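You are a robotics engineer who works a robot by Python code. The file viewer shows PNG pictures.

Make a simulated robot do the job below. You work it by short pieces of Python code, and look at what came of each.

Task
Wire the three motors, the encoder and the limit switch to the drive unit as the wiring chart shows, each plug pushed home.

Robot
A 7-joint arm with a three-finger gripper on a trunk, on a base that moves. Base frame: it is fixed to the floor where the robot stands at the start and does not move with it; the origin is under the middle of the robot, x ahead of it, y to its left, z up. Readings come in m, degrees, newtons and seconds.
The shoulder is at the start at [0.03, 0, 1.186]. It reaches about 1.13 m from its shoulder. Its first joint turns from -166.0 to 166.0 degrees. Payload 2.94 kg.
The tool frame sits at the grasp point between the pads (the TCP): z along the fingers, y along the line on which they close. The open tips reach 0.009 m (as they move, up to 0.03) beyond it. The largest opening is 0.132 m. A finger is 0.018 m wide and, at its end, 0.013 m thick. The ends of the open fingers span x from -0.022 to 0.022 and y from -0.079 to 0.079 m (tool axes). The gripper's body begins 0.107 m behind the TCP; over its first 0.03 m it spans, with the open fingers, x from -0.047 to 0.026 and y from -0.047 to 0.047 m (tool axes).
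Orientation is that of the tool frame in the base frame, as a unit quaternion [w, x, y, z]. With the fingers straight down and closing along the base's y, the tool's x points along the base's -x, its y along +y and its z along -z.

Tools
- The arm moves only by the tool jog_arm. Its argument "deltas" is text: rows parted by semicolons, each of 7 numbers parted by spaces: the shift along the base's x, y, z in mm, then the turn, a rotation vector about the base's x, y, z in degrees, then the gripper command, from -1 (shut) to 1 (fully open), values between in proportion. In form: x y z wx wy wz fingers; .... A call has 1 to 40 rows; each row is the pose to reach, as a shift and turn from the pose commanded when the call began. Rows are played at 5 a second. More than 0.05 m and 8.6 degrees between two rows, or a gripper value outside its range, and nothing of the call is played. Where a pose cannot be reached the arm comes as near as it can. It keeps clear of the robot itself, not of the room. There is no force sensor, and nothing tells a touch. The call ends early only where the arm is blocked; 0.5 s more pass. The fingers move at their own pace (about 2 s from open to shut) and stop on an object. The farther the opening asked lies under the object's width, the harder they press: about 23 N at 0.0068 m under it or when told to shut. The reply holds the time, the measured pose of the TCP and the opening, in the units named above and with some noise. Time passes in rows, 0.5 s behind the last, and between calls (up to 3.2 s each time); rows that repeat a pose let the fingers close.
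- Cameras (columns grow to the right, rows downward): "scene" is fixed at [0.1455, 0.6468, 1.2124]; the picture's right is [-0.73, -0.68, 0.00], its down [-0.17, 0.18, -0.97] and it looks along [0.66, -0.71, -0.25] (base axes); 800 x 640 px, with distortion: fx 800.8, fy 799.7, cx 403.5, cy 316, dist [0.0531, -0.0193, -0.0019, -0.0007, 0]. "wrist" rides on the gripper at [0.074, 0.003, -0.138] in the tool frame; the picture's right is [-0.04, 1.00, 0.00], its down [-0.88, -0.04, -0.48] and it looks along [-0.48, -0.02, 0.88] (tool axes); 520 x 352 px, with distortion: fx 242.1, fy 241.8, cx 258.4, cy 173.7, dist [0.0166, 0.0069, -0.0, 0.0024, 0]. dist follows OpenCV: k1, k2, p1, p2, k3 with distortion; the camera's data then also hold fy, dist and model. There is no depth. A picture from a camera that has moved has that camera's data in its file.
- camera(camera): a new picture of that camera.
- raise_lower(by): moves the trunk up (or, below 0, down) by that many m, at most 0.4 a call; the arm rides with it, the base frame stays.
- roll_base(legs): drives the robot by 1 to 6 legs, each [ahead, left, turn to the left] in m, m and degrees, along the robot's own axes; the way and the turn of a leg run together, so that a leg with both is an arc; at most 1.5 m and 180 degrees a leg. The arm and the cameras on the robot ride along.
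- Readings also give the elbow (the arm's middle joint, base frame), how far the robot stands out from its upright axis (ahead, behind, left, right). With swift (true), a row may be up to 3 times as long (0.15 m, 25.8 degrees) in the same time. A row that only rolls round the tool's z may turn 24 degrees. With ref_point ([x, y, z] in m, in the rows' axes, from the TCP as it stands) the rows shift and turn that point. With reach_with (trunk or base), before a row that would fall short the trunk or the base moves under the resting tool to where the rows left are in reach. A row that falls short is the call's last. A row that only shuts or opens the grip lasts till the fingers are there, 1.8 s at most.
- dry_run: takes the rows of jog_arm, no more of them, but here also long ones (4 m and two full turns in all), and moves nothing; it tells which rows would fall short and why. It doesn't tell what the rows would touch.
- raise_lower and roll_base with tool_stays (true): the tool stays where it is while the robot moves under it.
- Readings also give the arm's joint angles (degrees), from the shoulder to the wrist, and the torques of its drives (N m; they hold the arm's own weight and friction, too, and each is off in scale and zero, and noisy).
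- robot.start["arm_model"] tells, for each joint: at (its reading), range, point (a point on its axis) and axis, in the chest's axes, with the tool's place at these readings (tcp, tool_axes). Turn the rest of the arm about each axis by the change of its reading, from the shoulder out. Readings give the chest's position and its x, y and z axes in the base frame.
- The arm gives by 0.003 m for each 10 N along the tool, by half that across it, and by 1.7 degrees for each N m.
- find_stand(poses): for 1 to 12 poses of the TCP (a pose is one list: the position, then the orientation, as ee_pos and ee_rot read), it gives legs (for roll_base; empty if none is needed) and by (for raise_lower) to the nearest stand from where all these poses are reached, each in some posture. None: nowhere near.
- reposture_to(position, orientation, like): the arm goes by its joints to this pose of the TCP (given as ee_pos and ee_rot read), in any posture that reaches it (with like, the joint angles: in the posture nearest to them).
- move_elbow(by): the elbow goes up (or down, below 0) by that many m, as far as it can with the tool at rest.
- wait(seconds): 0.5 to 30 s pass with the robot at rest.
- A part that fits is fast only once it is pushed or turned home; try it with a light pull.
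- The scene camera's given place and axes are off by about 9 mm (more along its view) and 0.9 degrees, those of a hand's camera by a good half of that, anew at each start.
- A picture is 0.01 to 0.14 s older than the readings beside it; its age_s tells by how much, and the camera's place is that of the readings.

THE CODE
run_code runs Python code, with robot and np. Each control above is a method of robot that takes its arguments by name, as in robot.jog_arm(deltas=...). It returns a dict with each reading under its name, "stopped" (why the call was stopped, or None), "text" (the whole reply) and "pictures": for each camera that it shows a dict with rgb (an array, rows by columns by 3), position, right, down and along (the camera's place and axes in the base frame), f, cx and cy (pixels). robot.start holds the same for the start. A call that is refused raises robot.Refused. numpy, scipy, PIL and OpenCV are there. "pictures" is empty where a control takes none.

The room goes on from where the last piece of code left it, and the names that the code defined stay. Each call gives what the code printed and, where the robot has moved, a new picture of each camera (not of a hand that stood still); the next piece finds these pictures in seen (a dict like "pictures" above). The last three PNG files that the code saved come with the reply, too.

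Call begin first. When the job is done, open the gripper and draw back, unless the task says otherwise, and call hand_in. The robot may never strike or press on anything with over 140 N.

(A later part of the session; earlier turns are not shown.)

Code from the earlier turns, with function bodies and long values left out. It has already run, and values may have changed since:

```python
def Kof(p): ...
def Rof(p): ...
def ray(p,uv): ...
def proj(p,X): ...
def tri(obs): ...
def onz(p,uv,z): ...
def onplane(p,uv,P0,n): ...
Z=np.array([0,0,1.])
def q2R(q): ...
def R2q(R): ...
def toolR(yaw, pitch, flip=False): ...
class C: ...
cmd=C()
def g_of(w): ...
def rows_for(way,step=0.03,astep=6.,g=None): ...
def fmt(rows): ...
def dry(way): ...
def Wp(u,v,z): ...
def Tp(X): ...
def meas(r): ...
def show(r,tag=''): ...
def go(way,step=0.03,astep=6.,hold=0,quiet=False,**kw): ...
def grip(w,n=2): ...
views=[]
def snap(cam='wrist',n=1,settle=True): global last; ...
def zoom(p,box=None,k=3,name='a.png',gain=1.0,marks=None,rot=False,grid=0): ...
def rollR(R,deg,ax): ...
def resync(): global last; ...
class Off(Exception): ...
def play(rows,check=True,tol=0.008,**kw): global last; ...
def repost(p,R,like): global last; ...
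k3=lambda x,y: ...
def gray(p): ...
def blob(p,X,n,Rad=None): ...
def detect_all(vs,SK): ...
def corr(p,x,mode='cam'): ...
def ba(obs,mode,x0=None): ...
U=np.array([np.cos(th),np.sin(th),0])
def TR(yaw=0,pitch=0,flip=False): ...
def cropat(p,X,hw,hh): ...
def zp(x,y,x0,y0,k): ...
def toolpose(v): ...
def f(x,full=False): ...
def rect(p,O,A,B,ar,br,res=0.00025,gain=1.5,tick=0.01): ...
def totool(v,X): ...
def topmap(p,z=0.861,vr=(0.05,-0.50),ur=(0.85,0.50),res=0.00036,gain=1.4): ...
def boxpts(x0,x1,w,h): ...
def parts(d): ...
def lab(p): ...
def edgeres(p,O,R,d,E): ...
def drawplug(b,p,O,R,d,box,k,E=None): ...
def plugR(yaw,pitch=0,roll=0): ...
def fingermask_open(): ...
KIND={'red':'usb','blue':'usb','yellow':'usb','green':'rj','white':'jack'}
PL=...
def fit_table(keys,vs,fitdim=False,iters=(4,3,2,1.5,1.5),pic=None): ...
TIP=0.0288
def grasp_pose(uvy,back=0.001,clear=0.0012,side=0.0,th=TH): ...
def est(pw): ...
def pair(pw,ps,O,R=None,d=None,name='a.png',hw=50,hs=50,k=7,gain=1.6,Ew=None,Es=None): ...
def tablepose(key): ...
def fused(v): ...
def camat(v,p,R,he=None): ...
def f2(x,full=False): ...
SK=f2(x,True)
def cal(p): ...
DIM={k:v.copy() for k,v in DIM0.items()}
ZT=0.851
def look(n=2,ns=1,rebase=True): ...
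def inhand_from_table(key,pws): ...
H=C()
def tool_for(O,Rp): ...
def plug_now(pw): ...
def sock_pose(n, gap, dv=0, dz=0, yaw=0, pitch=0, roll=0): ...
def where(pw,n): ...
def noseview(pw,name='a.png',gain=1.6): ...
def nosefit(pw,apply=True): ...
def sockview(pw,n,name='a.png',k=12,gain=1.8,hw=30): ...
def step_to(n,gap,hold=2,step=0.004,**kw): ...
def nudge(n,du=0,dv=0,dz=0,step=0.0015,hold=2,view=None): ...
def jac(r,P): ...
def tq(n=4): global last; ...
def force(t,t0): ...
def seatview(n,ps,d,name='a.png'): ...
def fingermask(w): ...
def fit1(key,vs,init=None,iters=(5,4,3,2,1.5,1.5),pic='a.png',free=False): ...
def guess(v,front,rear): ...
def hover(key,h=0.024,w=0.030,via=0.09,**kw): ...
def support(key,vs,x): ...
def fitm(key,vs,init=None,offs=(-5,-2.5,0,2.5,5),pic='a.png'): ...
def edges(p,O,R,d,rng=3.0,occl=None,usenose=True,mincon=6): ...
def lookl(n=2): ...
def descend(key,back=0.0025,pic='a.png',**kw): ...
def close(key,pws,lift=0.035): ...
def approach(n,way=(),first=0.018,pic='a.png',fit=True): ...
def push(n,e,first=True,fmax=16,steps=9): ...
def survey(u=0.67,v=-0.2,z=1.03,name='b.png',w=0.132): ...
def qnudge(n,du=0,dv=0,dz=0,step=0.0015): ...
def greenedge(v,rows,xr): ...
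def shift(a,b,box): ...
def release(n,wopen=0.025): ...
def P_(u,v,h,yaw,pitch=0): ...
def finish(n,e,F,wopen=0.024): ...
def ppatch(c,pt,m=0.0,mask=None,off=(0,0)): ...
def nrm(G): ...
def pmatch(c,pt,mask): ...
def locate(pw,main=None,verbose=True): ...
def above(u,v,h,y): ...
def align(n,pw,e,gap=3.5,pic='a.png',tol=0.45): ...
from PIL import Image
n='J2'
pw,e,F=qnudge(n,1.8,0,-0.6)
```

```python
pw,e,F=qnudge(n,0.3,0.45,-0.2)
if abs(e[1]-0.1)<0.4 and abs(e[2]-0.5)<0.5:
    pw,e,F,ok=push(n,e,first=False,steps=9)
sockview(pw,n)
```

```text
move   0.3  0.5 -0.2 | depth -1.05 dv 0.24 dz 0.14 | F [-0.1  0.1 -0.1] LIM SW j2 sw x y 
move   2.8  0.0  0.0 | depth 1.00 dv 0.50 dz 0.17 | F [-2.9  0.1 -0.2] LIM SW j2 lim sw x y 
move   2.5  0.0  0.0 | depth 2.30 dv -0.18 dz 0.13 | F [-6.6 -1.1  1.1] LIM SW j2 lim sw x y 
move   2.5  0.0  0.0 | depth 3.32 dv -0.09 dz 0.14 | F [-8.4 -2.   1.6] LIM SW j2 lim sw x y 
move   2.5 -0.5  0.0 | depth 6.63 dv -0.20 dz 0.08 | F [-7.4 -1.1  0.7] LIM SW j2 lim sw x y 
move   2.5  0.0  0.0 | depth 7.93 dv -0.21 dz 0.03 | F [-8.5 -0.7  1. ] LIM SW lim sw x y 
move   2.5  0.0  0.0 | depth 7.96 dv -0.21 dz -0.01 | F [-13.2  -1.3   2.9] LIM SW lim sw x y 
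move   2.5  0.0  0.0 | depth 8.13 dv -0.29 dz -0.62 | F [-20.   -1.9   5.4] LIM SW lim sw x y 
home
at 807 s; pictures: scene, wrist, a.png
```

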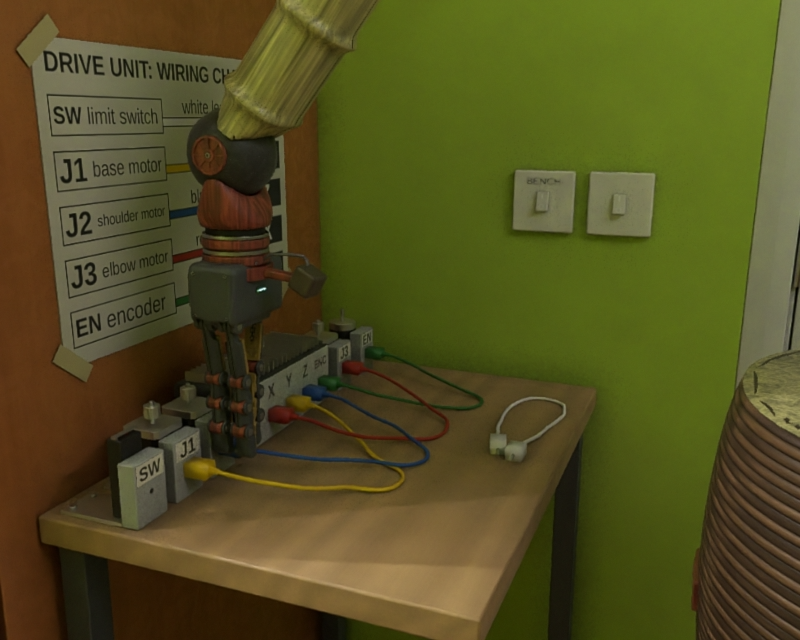

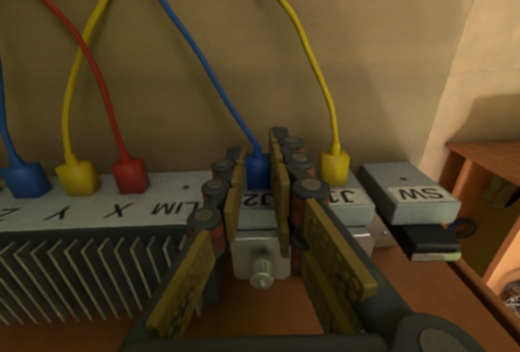

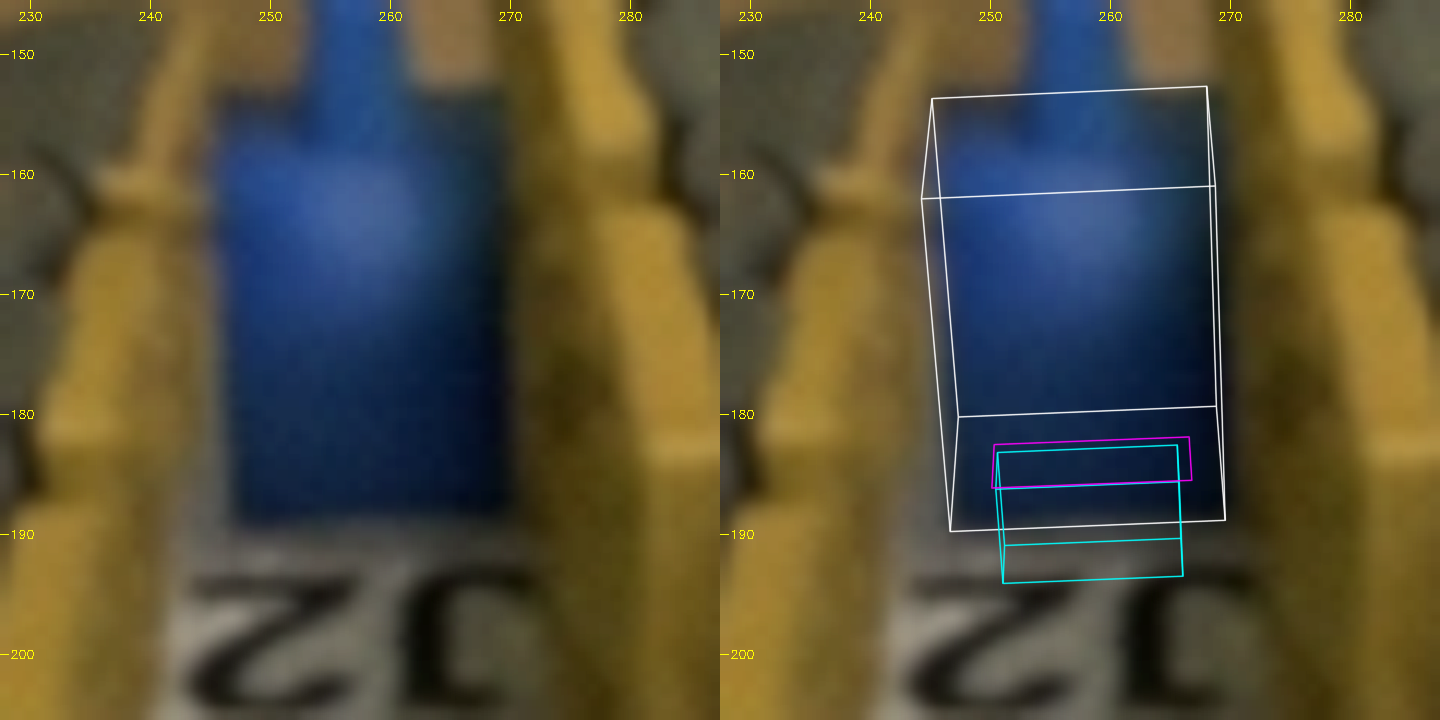

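```python
print(finish(n,e,F))
pw,ps=look(2,3)
seatview(n,ps,H.d)
print(DIM,KIND)
```

```text
move  -8.9  0.0  0.0 | depth 8.09 dv -0.36 dz -0.48 | F [-1.7 -2.  -2. ] LIM SW lim sw x y 
move  -2.3 -0.5  0.0 | depth 8.02 dv -0.24 dz -0.36 | F [ 4.4 -0.1 -5.1] LIM SW lim sw x y 
pull test: face moved [0.0728 0.1313] px at 4.4 N
move   6.4  0.0  0.0 | depth 9.92 dv 0.14 dz 0.51 | F [-9.4  0.5  0.3] 
move  -3.5  0.0  0.0 | depth 8.10 dv -0.33 dz -0.42 | F [-2.5  1.1 -1.6] LIM SW lim sw x y 
grip t 817.8 T [ 0.8099 -0.1115  0.909 ] err mm [ 2.8 -1.   1.7] rot err [-0.11  0.04 -0.01] w 0.0239 q [-2.5, 25.8, 32.7, 83.8, 0.2, 35.6, 1.3] stop None
True
TCP [ 0.7671 -0.1102  0.9786] -cmd [-0.   0.3  1.3] rot [-0.15  0.07  0.02] w 0.0239
{'usb': array([0.024 , 0.0176, 0.014 , 0.0075, 0.012 , 0.0045]), 'rj': array([0.024 , 0.0176, 0.014 , 0.011 , 0.0116, 0.008 ]), 'jack': array([0.024 , 0.0176, 0.014 , 0.014 , 0.0033, 0.0033])} {'red': 'usb', 'blue': 'usb', 'yellow': 'usb', 'green': 'rj', 'white': 'jack'}
at 820 s; pictures: scene, wrist, a.png
```

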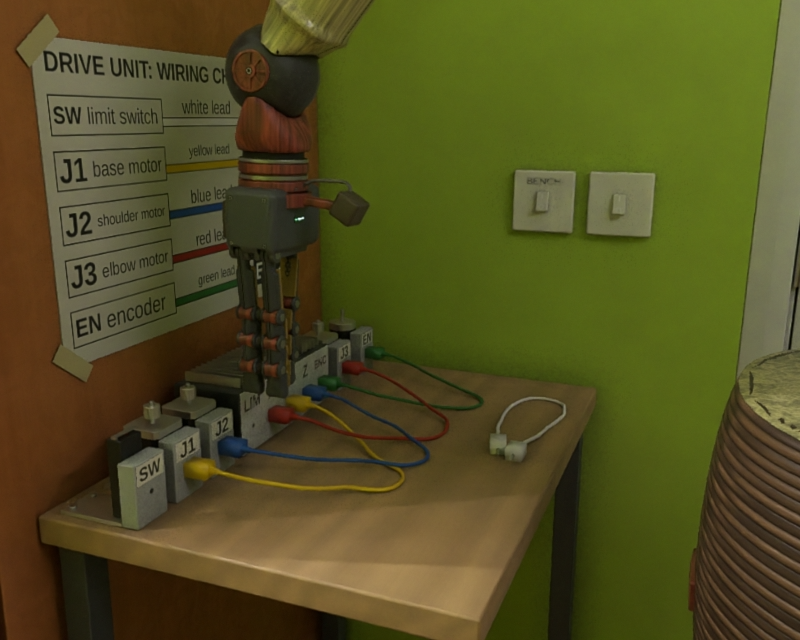

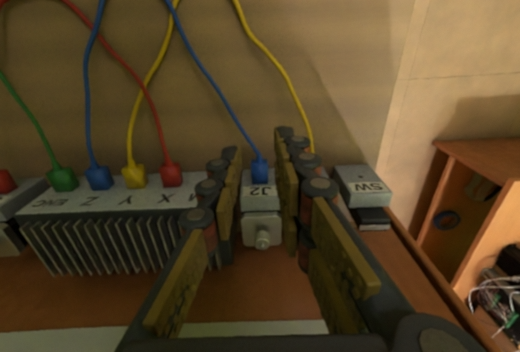

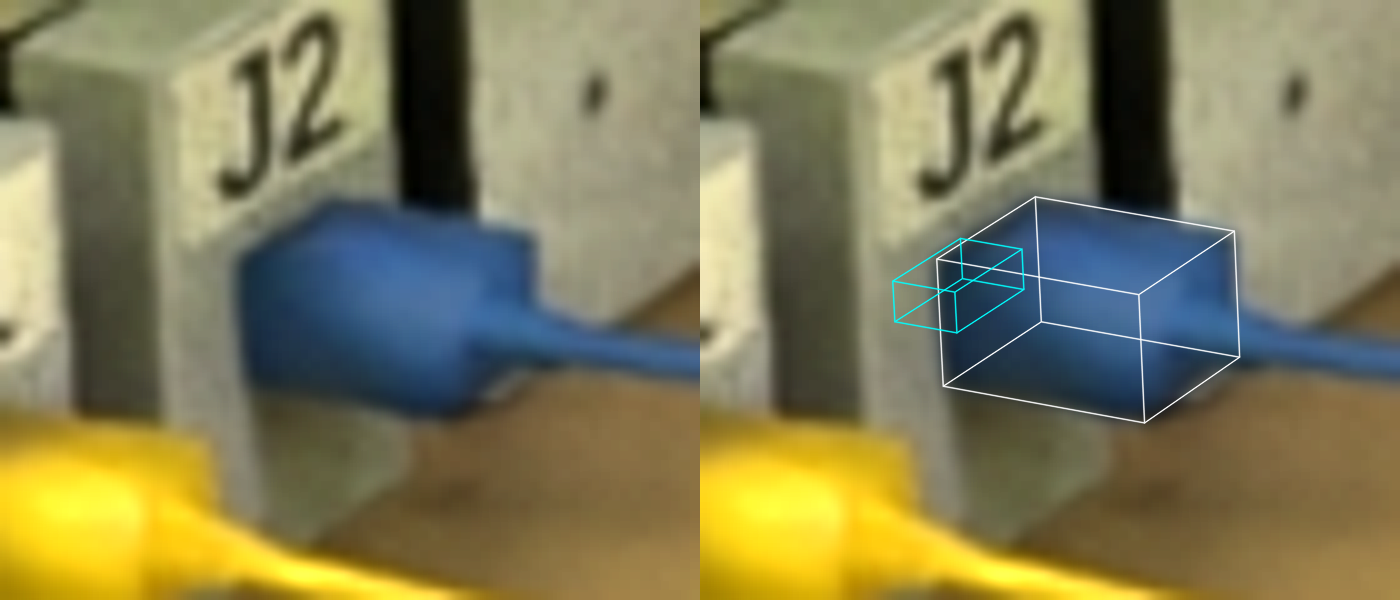

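```python
go([(Wp(0.68,-0.17,1.02),TR(30,0),g_of(0.05)),(Wp(0.60,-0.25,1.0),TR(80,3)),(Wp(0.575,-0.28,0.95),TR(98,3))],hold=3)
pw,ps=look(3,3)
Image.fromarray(topmap(views[pw['id']],vr=(-0.2,-0.47),ur=(0.66,0.50),res=0.00022)).save('b.png')
zoom(pw,(200,80,330,200),7,'c.png',1.2,grid=10)
zoom(ps,(470,385,580,475),8,'a.png',1.4)
```

```text
t 824.2 T [ 0.5771 -0.2806  0.9505] err mm [ 2.1 -0.6  0.5] rot err [ 0.25 -0.07 -0.22] w 0.0499 q [22.9, -0.1, 41.0, 110.8, 5.6, 30.0, -126.5] stop None
TCP [ 0.575  -0.2801  0.9503] -cmd [-0.  -0.1  0.3] rot [ 0.17  0.14 -0.26] w 0.0499
at 825 s; pictures: scene, wrist, b.png, c.png, a.png
```

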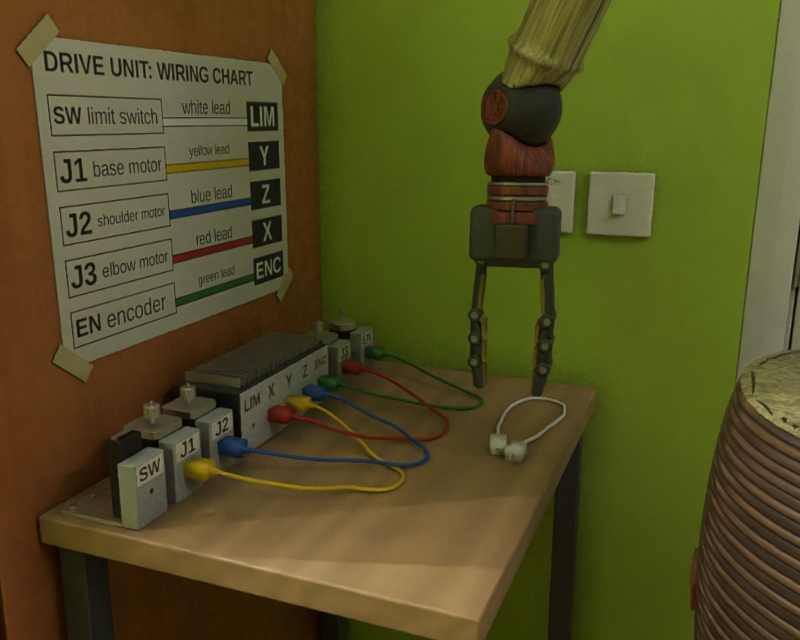

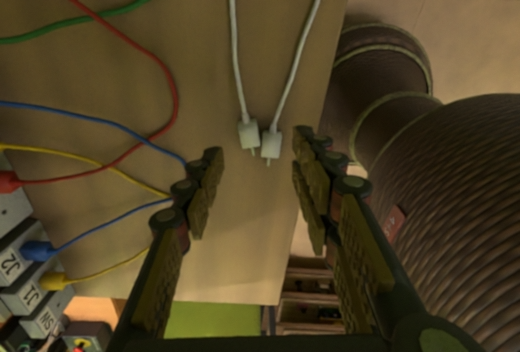

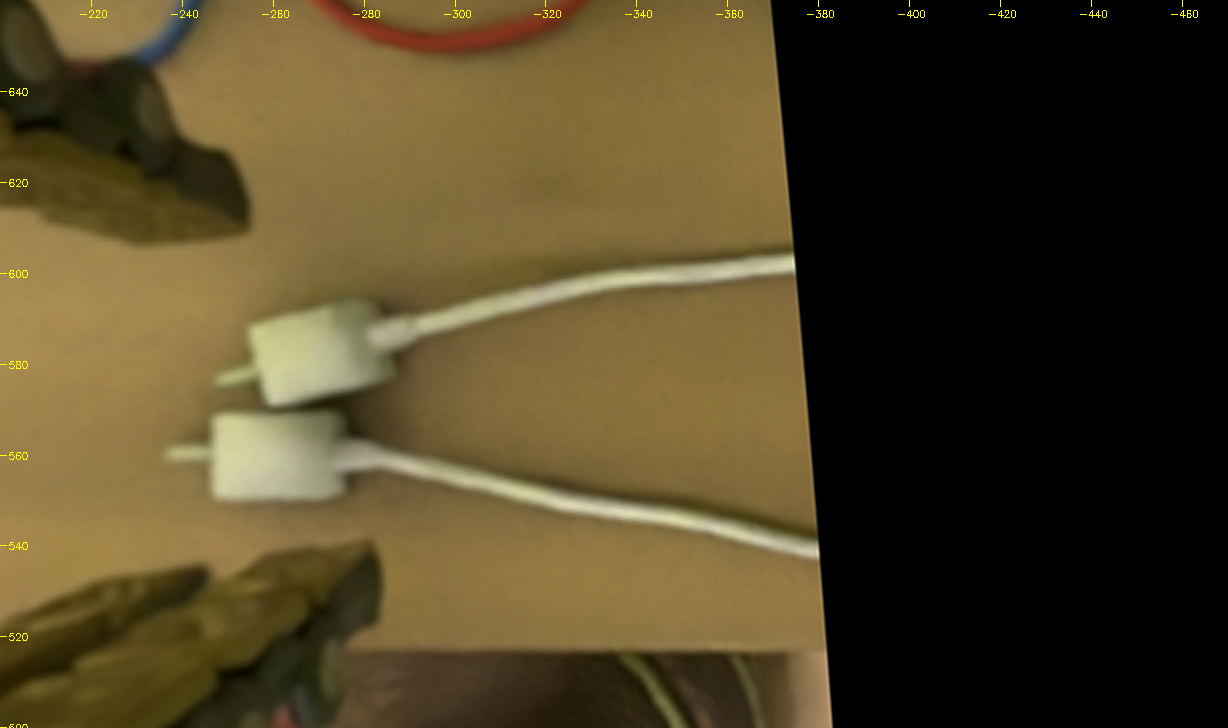

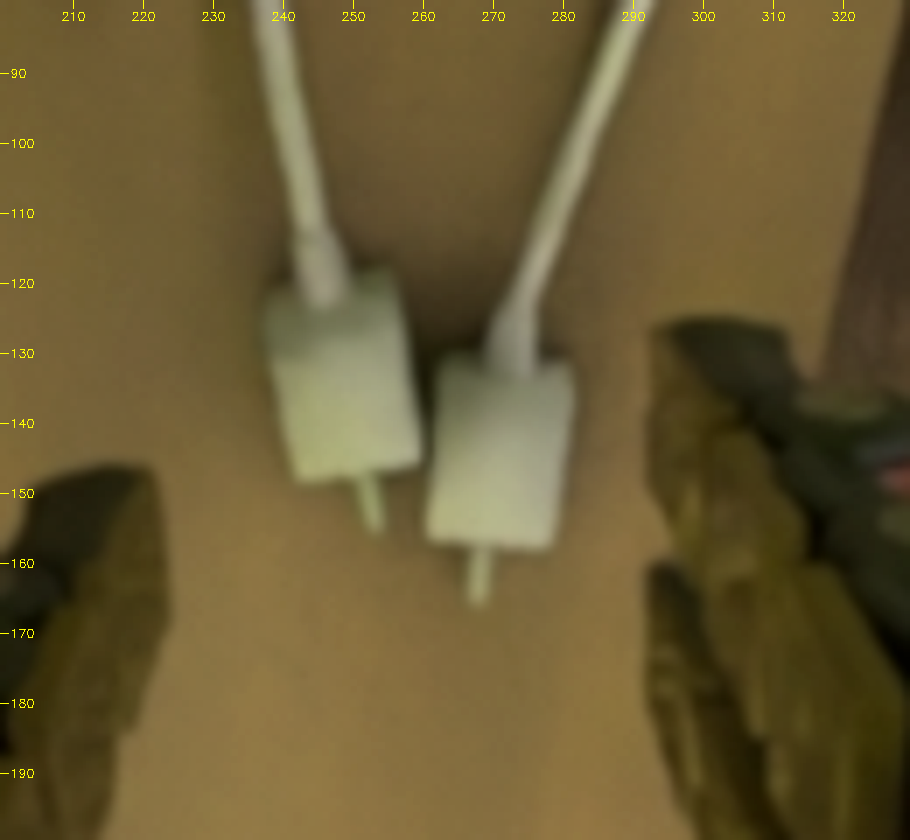

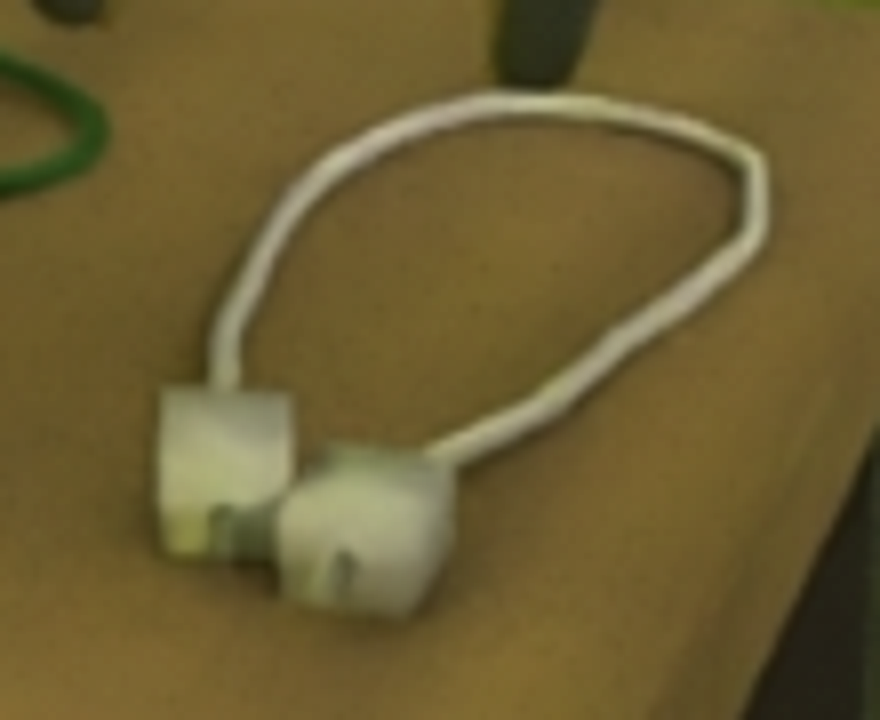

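```python
x1=fitm('white1',[pw],guess(pw,(250.5,146),(245.5,122)),offs=(-2,0,2),pic='a.png')
x2=fitm('white2',[pw],guess(pw,(269.5,156),(272,133)),offs=(-2,0,2),pic='b.png')
print(PL['white1'],PL['white2'],TIP)
# planned clamp pose on white1's lead
p,R=grasp_pose(PL['white1'],back=0.028,clear=0.0008,th=0)
print(Tp(p))
im=Image.fromarray(topmap(views[pw['id']],z=0.856,vr=(-0.2,-0.40),ur=(0.64,0.52),res=0.0002))
from PIL import ImageDraw
d=ImageDraw.Draw(im)
def mp(X):
    t=Tp(X);return ((-0.2-t[1])/0.0002,(0.64-t[0])/0.0002)
w=0.014
for x0,x1_,s in((-0.022,-0.004,1),(0.004,0.022,1),(-0.009,0.009,-1)):
    P=[p+R[:,0]*x+R[:,1]*s*y for x,y in((x0,w/2),(x1_,w/2),(x1_,w/2+0.013),(x0,w/2+0.013),(x0,w/2))]
    d.line([mp(q) for q in P],fill=(255,0,0),width=2)
im.save('c.png')
```

```text
[np.float64(28.2), np.float64(28.2), np.float64(28.2)]
white1 [  0.5796  -0.2583 103.7227   0.       0.       0.    ] rms 0.09 [36]
[np.float64(25.3), np.float64(25.3), np.float64(25.3)]
white2 [ 0.5597 -0.2486 90.1384  0.     -0.     -0.    ] rms 0.17 [43]
[np.float64(0.5796078391944377), np.float64(-0.25833495736392525), np.float64(103.72269089931214)] [np.float64(0.5596784392811363), np.float64(-0.24864321485932003), np.float64(90.13839687037985)] 0.0288
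[ 0.5915 -0.3069  0.8806]
at 825 s; pictures: a.png, b.png, c.png
```

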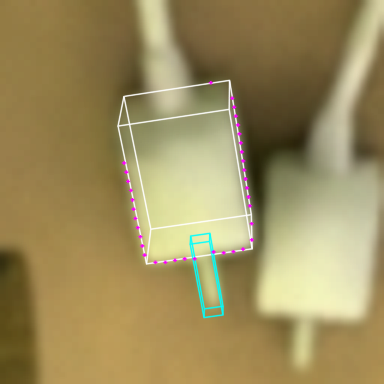

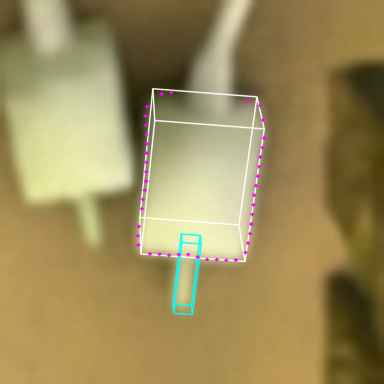

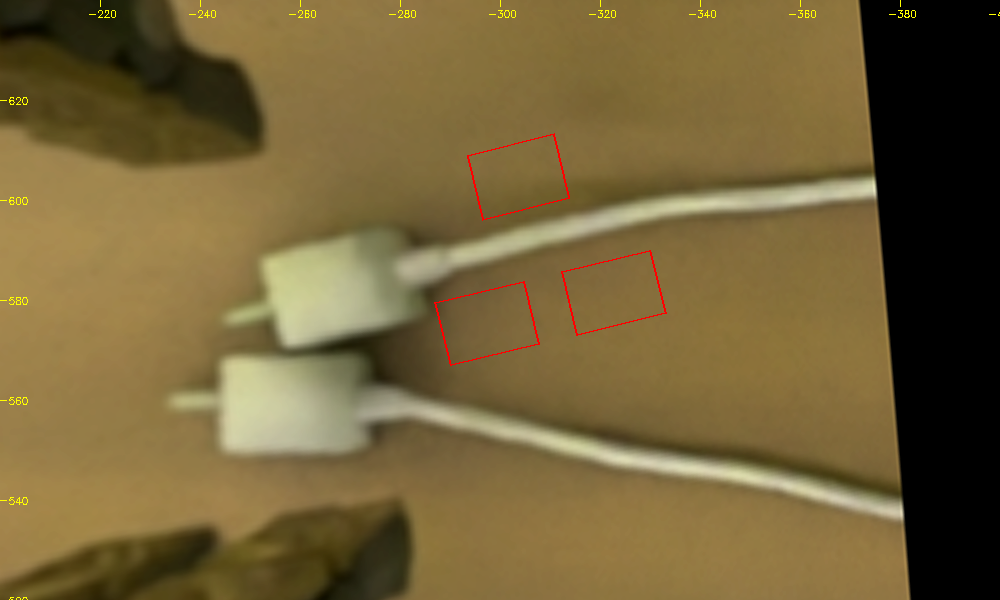

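```python
p,R=grasp_pose(PL['white1'],back=0.029,clear=0.0025,th=0)
go([(p+Z*0.05,R,g_of(0.015)),(p+Z*0.025,R)],hold=5,quiet=True)
go([(p+Z*0.008,R,None,0.008),(p,R,None,0.004)],hold=2)
pw,ps=look(2,2)
zoom(pw,(200,120,330,250),6,'c.png',1.2)
zoom(ps,(450,385,580,475),7,'a.png',1.4)
```

```text
t 828.3 T [ 0.5934 -0.3085  0.8828] err mm [ 1.7 -0.6  0.5] rot err [ 0.16 -0.01  0.22] w 0.0149 q [23.7, 8.9, 44.8, 105.0, 0.5, 21.1, -128.8] stop None
TCP [ 0.5921 -0.3078  0.8819] -cmd [ 0.4  0.1 -0.4] rot [0.13 0.04 0.17] w 0.0149
at 829 s; pictures: scene, wrist, c.png, a.png
```

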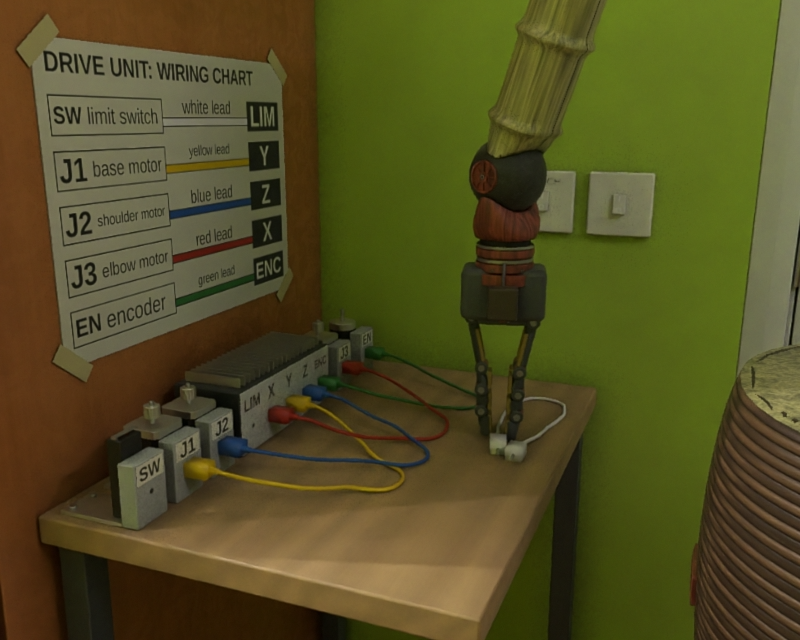

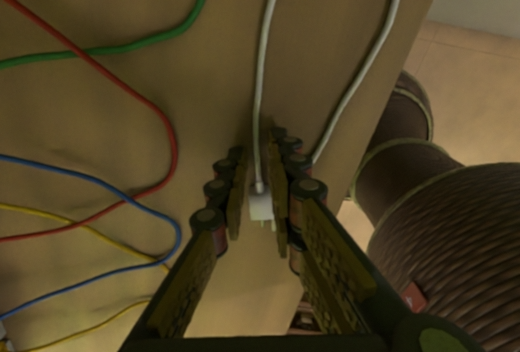

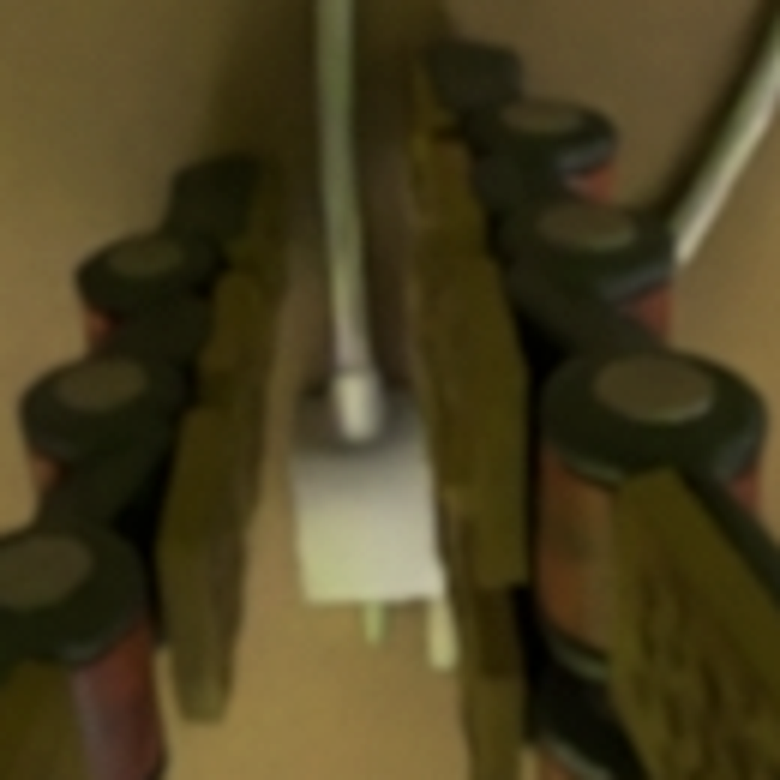

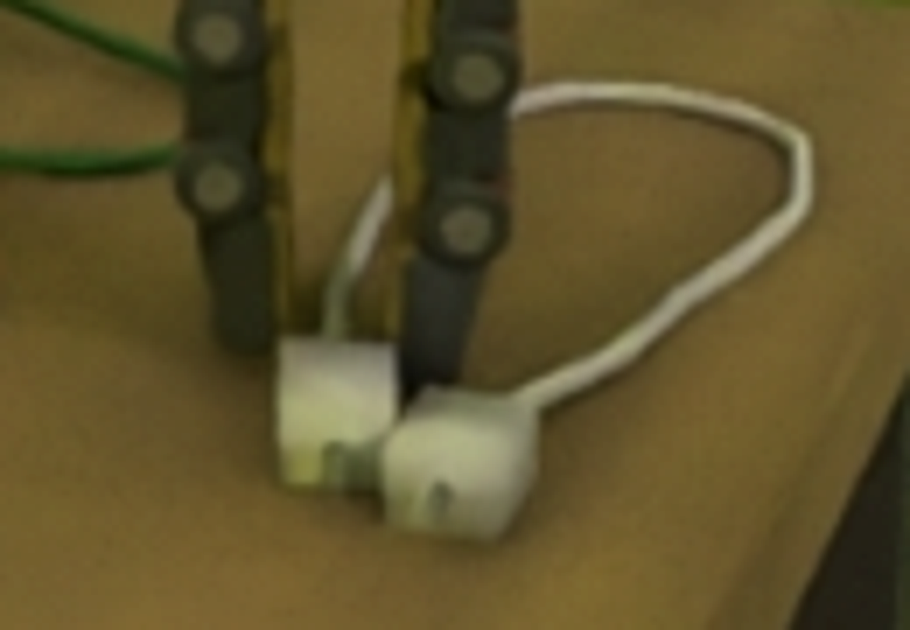

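```python
grip(0.002,n=5)
p0=cmd.p.copy()
go([(p0+U*0.004+Z*0.0005,TR(95,0),None,0.004),(p0+U*0.014+Z*0.0005,TR(86,0),None,0.004)],hold=2)
pw,ps=look(2,2)
zoom(pw,(200,120,330,250),6,'c.png',1.2)
zoom(ps,(450,385,580,475),7,'a.png',1.4)
```

```text
grip t 830.4 T [ 0.5943 -0.3099  0.8836] err mm [ 2.2 -2.1  1.7] rot err [-0.05  0.03  0.05] w 0.0033 q [23.8, 9.0, 44.8, 104.9, 0.5, 21.2, -128.9] stop None
 t 832.1 T [ 0.6076 -0.3093  0.8843] err mm [ 1.5 -1.5  1.9] rot err [-0.16  0.04 -0.23] w 0.0033 q [22.9, 10.1, 44.2, 103.4, 0.0, 22.1, -109.3] stop None
TCP [ 0.6061 -0.3085  0.8833] -cmd [ 0.1 -0.8  0.9] rot [-0.06  0.03 -0.32] w 0.0033
at 833 s; pictures: scene, wrist, c.png, a.png
```

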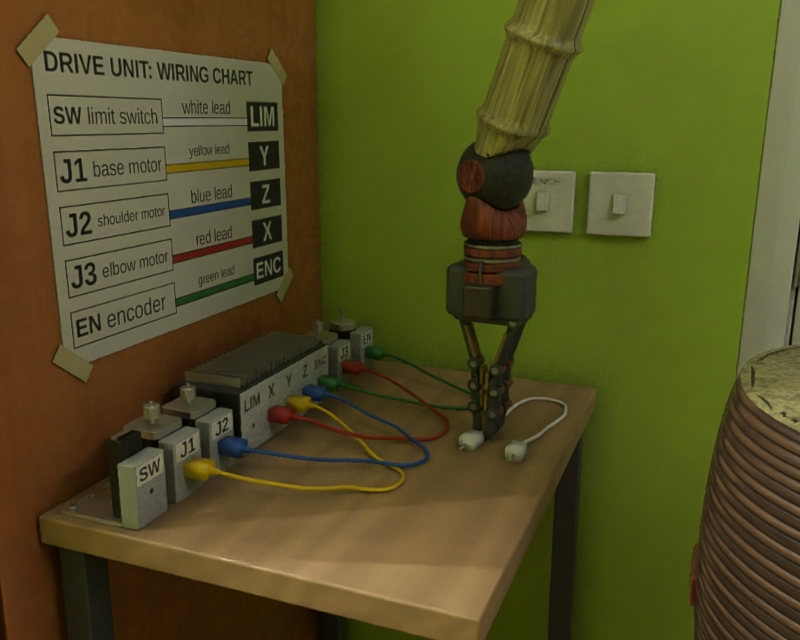

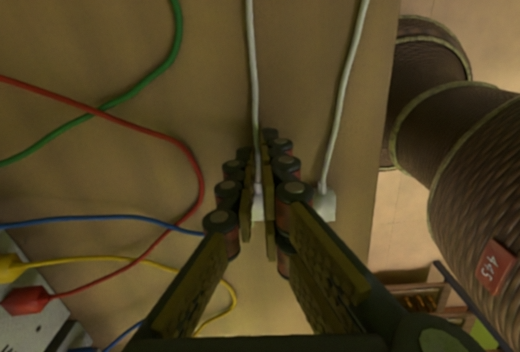

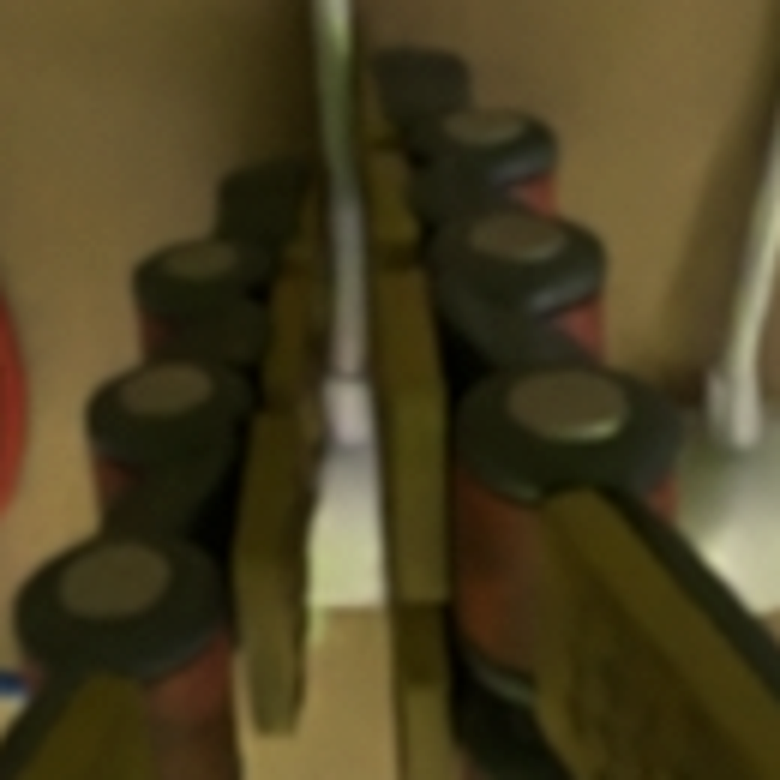

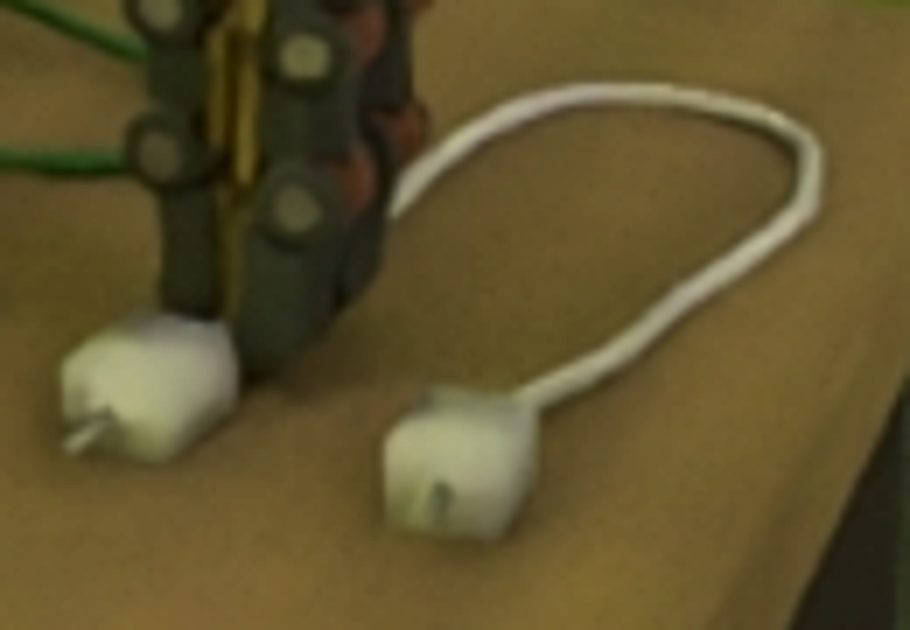

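```python
grip(0.014,n=4)
go([(cmd.p+Z*0.025,cmd.R,None,0.008),(Wp(0.609,-0.28,0.925),TR(84,5),g_of(0.028))],hold=4)
pw,ps=look(3,2)
zoom(pw,(200,100,330,220),7,'c.png',1.2,grid=10)
zoom(ps,(450,385,580,475),7,'a.png',1.4)
```

```text
grip t 834.0 T [ 0.6079 -0.3098  0.8839] err mm [ 1.8 -1.3  0.6] rot err [-0.    0.06  0.09] w 0.0144 q [22.9, 10.2, 44.2, 103.2, 0.0, 22.2, -109.3] stop None
 t 836.1 T [ 0.6109 -0.2808  0.924 ] err mm [ 1.9 -0.8 -1. ] rot err [-0.35 -0.04  0.14] w 0.0283 q [22.1, 5.8, 42.0, 105.6, 9.7, 28.0, -115.6] stop None
TCP [ 0.61   -0.2804  0.924 ] -cmd [ 1.  -0.4 -1. ] rot [-0.43 -0.07  0.05] w 0.0283
at 837 s; pictures: scene, wrist, c.png, a.png
```

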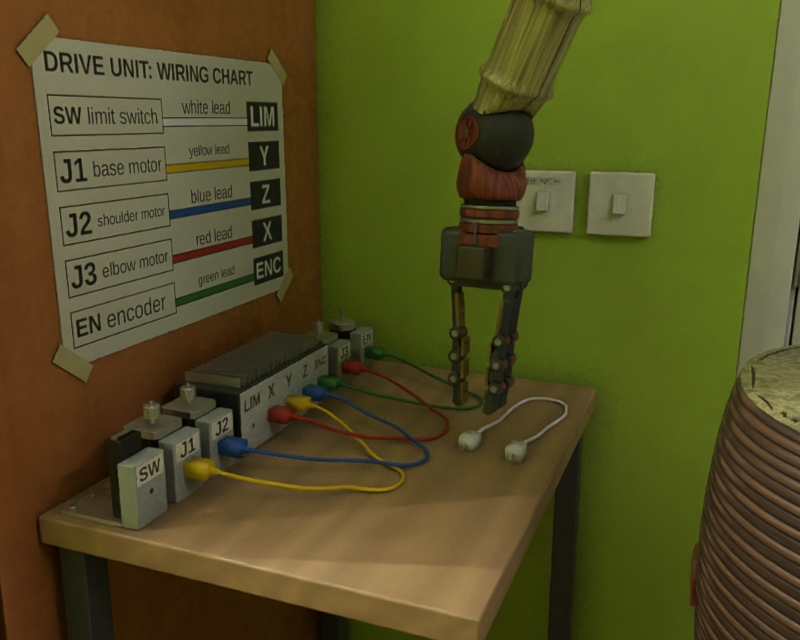

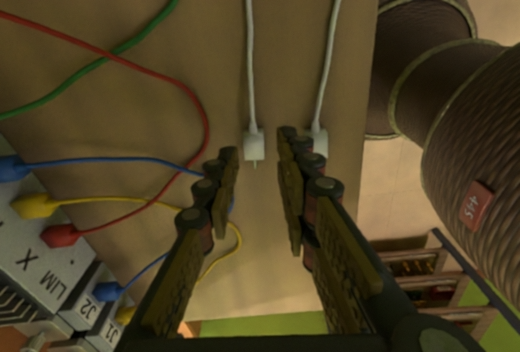

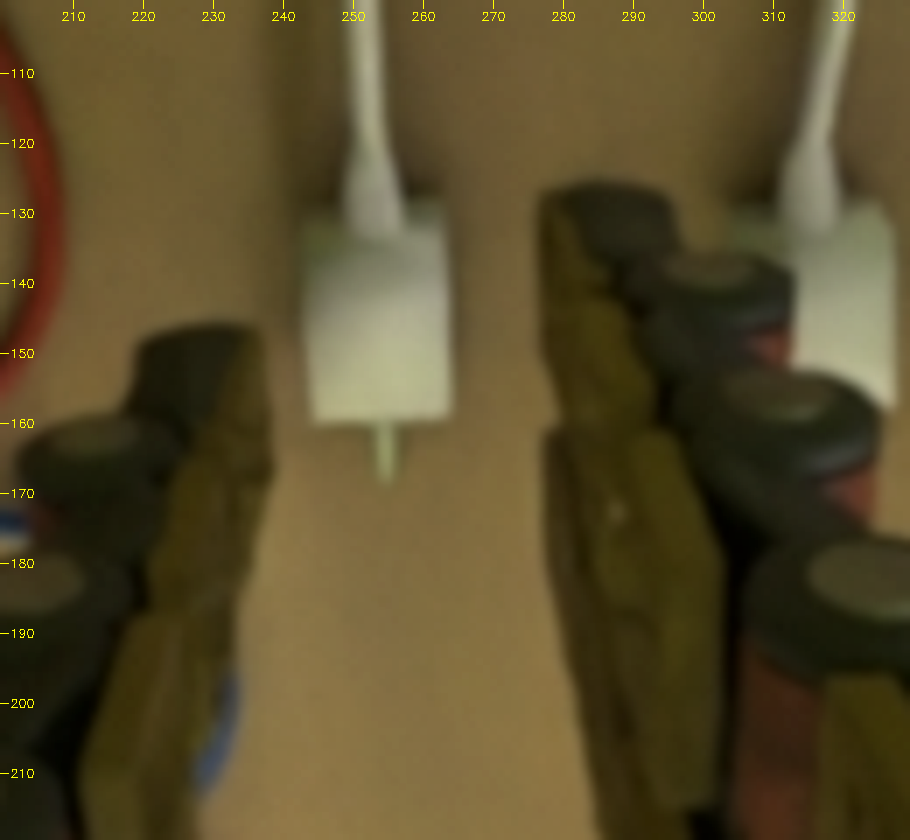

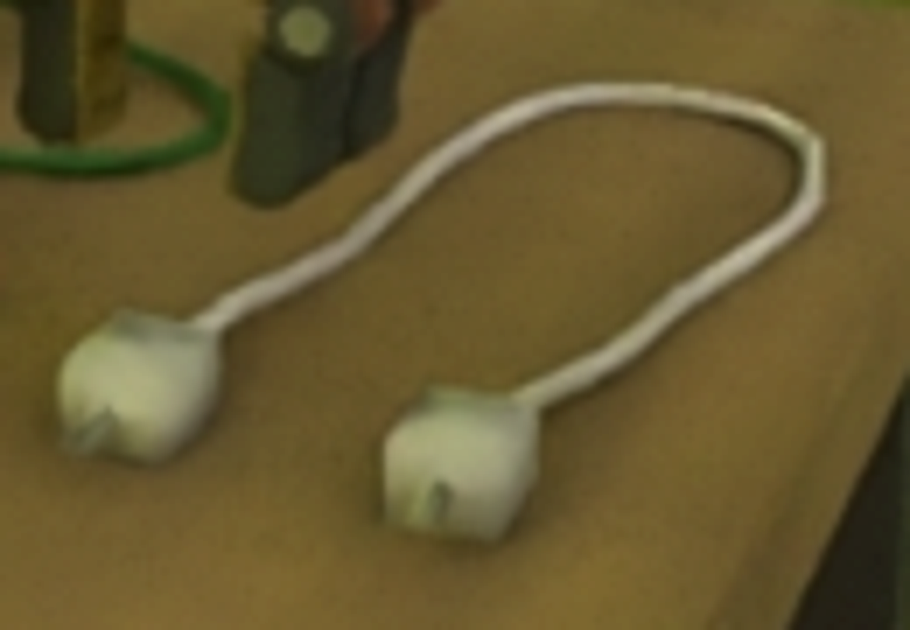

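```python
key='white1'
fitm(key,[pw],guess(pw,(254,158),(253,133)),offs=(-2,0,2),pic='b.png')
pw2=hover(key,back=0.002,w=0.028,h=0.024,via=0.035)
fit1(key,[pw,pw2],iters=(2,1.5),pic='c.png')
pws=descend(key,back=0.002)
```

```text
[np.float64(27.7), np.float64(27.7), np.float64(27.7)]
white1 [ 0.6165 -0.2582 83.2529  0.      0.     -0.    ] rms 0.07 [40]
TCP [ 0.6115 -0.2836  0.9069] -cmd [-1.9  0.9  0.1] rot [ 0.51 -0.23  0.06] w 0.0283
white1 [ 0.6158 -0.2577 84.7597  0.      0.      0.    ] rms 0.38 [39, 35]
TCP [ 0.6138 -0.2838  0.8836] -cmd [0.4 0.2 0.3] w 0.0283 LIM 
white1 [ 0.6155 -0.257  82.8365  0.      0.      0.    ] rms 0.07 [36]
grasp error (tool mm) [-0.4  0.8  0.9]
TCP [ 0.6131 -0.2834  0.8822] -cmd [-0.  -0.1 -0.6] w 0.0283 LIM 
white1 [ 0.6151 -0.257  84.1122 -0.     -0.      0.    ] rms 0.05 [36]
grasp error (tool mm) [-0.2  0.  -0.6]
white1 [ 0.6151 -0.257  84.1144 -0.     -0.      0.    ] rms 0.05 [36]
at 841 s; pictures: scene, wrist, b.png, c.png, a.png
```

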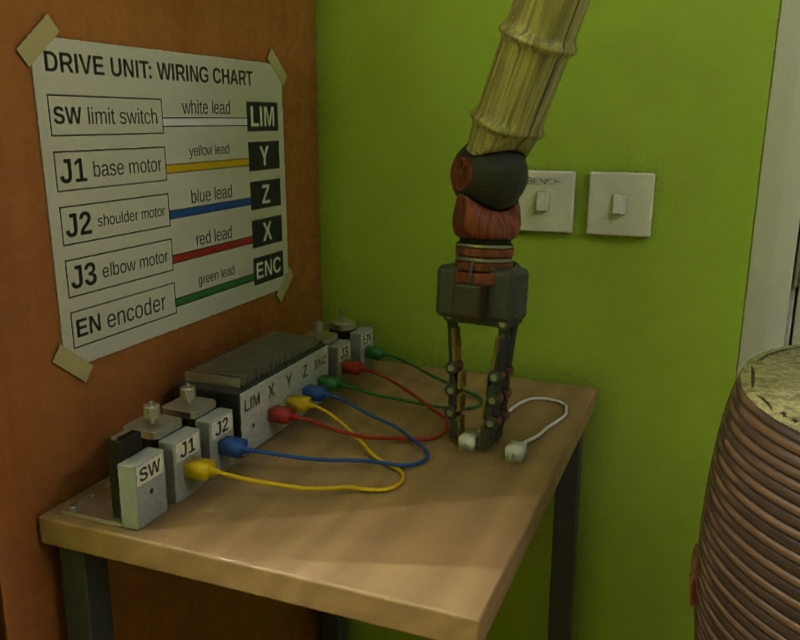

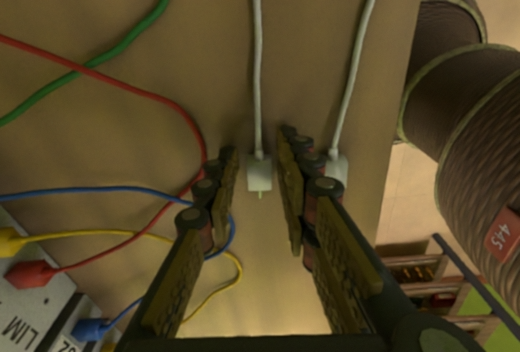

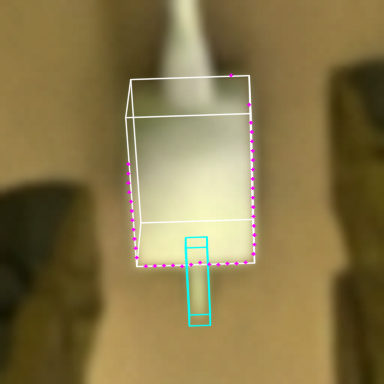

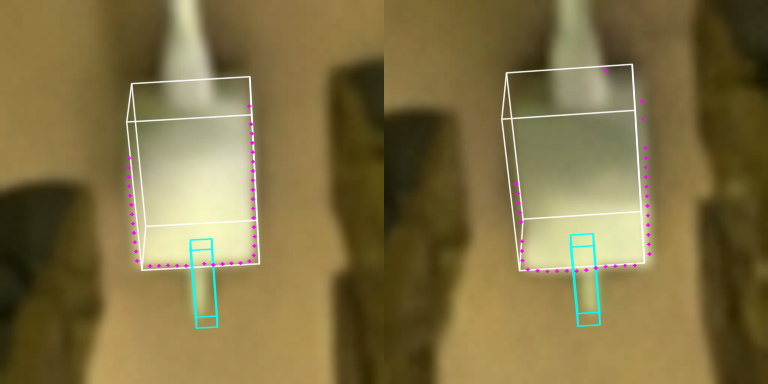

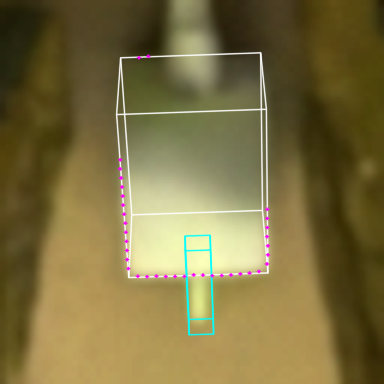

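```python
close(key,pws,lift=0.04)
go([P_(0.64,-0.23,0.06,70),P_(0.69,-0.19,0.07,35),P_(0.74,-0.17,0.06,5)],hold=1)
pw,ps=look(3,2)
noseview(pw,'b.png')
```

```text
grip t 843.4 T [ 0.6142 -0.283   0.8836] err mm [1.1 0.4 1.4] rot err [0.08 0.02 0.06] w 0.0179 q [22.4, 10.5, 44.3, 102.4, 11.4, 24.7, -118.4] stop None
TCP [ 0.6129 -0.2832  0.8828] -cmd [-0.2  0.2  0.6] w 0.0179 LIM 
[[-24.2743   0.2794  26.3782]
 [-23.9949   0.0171  26.9692]]
in hand [-24.1346  -0.4     26.6737] pitch 4.94738562200697
 t 849.0 T [ 0.7159 -0.1715  0.9431] err mm [2.2 0.4 0.6] rot err [-0.22  0.15  0.15] w 0.0179 q [4.2, 11.9, 35.7, 100.8, 1.3, 26.8, -11.2] stop None
TCP [ 0.7142 -0.1719  0.9424] -cmd [ 0.5  0.  -0.1] rot [-0.28  0.13  0.08] w 0.0179
at 850 s; pictures: scene, wrist, b.png
```

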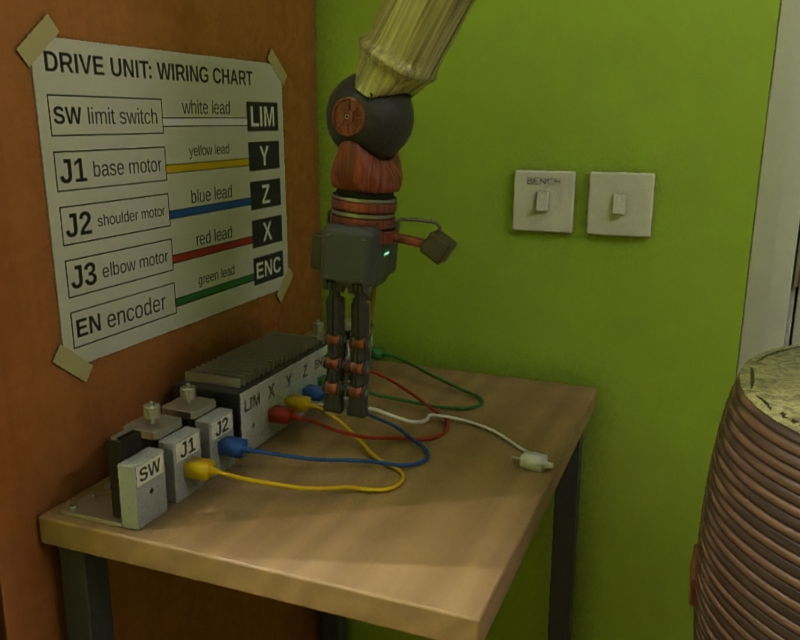

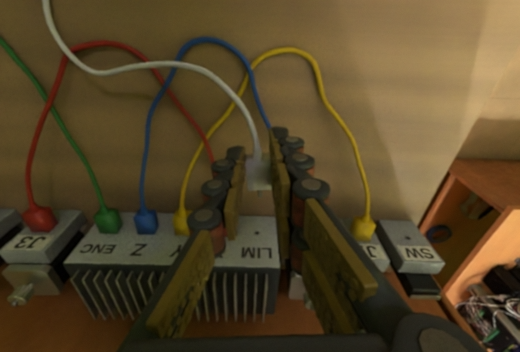

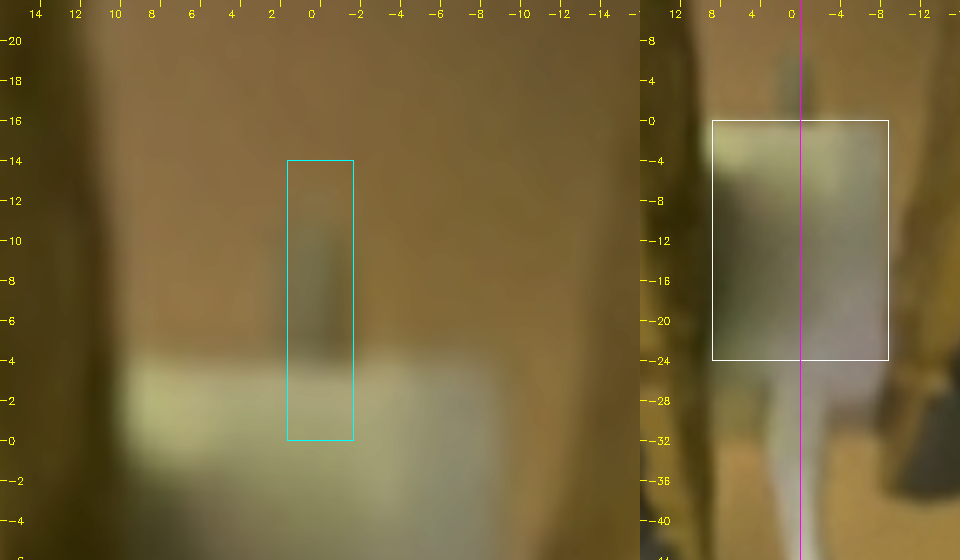

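```python
print(Tp(onz(ps,(535,461),ZT+0.007)))
H.O=H.O+H.R@np.array([0,0.0004,0])
n='LIM'
pw,e=approach(n,[P_(0.775,-0.1687,0.05,0)],fit=False)
_,ps=look(1,3)
c=np.round(proj(ps,SK[n])[0]).astype(int)
bx=(c[0]-30,c[1]-30,c[0]+40,c[1]+30)
b=zoom(ps,bx,10,None,1.8);b0=b.copy();drawplug(b,ps,*plug_now(pw),H.d,bx,10)
Image.fromarray(np.hstack([b0,b])).save('c.png')
```

```text
[ 0.534  -0.2427  0.858 ]
locate LIM(0.0,0.0) SW(-0.1,-0.1) enc(-0.0,0.0) enc(-0.0,0.0) enc(0.1,0.0) z(-0.0,0.0) lim(-0.2,0.1) lim(-0.1,0.0) j1(0.1,0.0) j1(0.1,0.0) j1(0.0,-0.0) sw(0.1,-0.0) sw(0.1,-0.1) shift [-0.18 -0.14 -0.14]
nose tip - LIM: du -17.82 dv -0.33 dz -0.46 mm; yaw -0.22 pitch -0.21 roll 0.19
locate SW(-0.1,-0.0) enc(-0.1,0.0) enc(-0.0,0.0) enc(0.1,-0.0) z(0.0,0.0) y(-0.0,0.1) lim(-0.0,-0.1) j1(0.1,0.0) j1(0.1,-0.0) j1(0.1,0.0) sw(0.0,-0.0) sw(-0.1,-0.0) shift [ 0.44 -0.42 -0.51]
nose tip - LIM: du -9.28 dv -0.25 dz 0.76 mm; yaw 0.32 pitch 0.43 roll 0.02
locate SW(-0.1,0.1) enc(-0.0,-0.1) enc(-0.0,-0.0) enc(0.1,-0.1) z(-0.1,-0.0) y(0.0,0.0) lim(0.1,-0.0) j1(0.2,-0.0) j1(0.1,-0.0) j1(0.0,-0.1) sw(-0.1,-0.1) shift [-0.51 -0.53 -0.16]
lag [ 0.04 -0.45 -0.22] torques [0.59, -28.25, -23.45, -9.59, 0.11, -0.35, 0.16]
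nose tip - LIM: du -3.58 dv 0.60 dz 0.70 mm; yaw 0.35 pitch 0.54 roll 0.06
TCP [ 0.7892 -0.1679  0.9058] -cmd [0.5 0.5 0.2] rot [0.   0.   0.03] w 0.0179
at 855 s; pictures: scene, wrist, b.png, a.png, c.png
```

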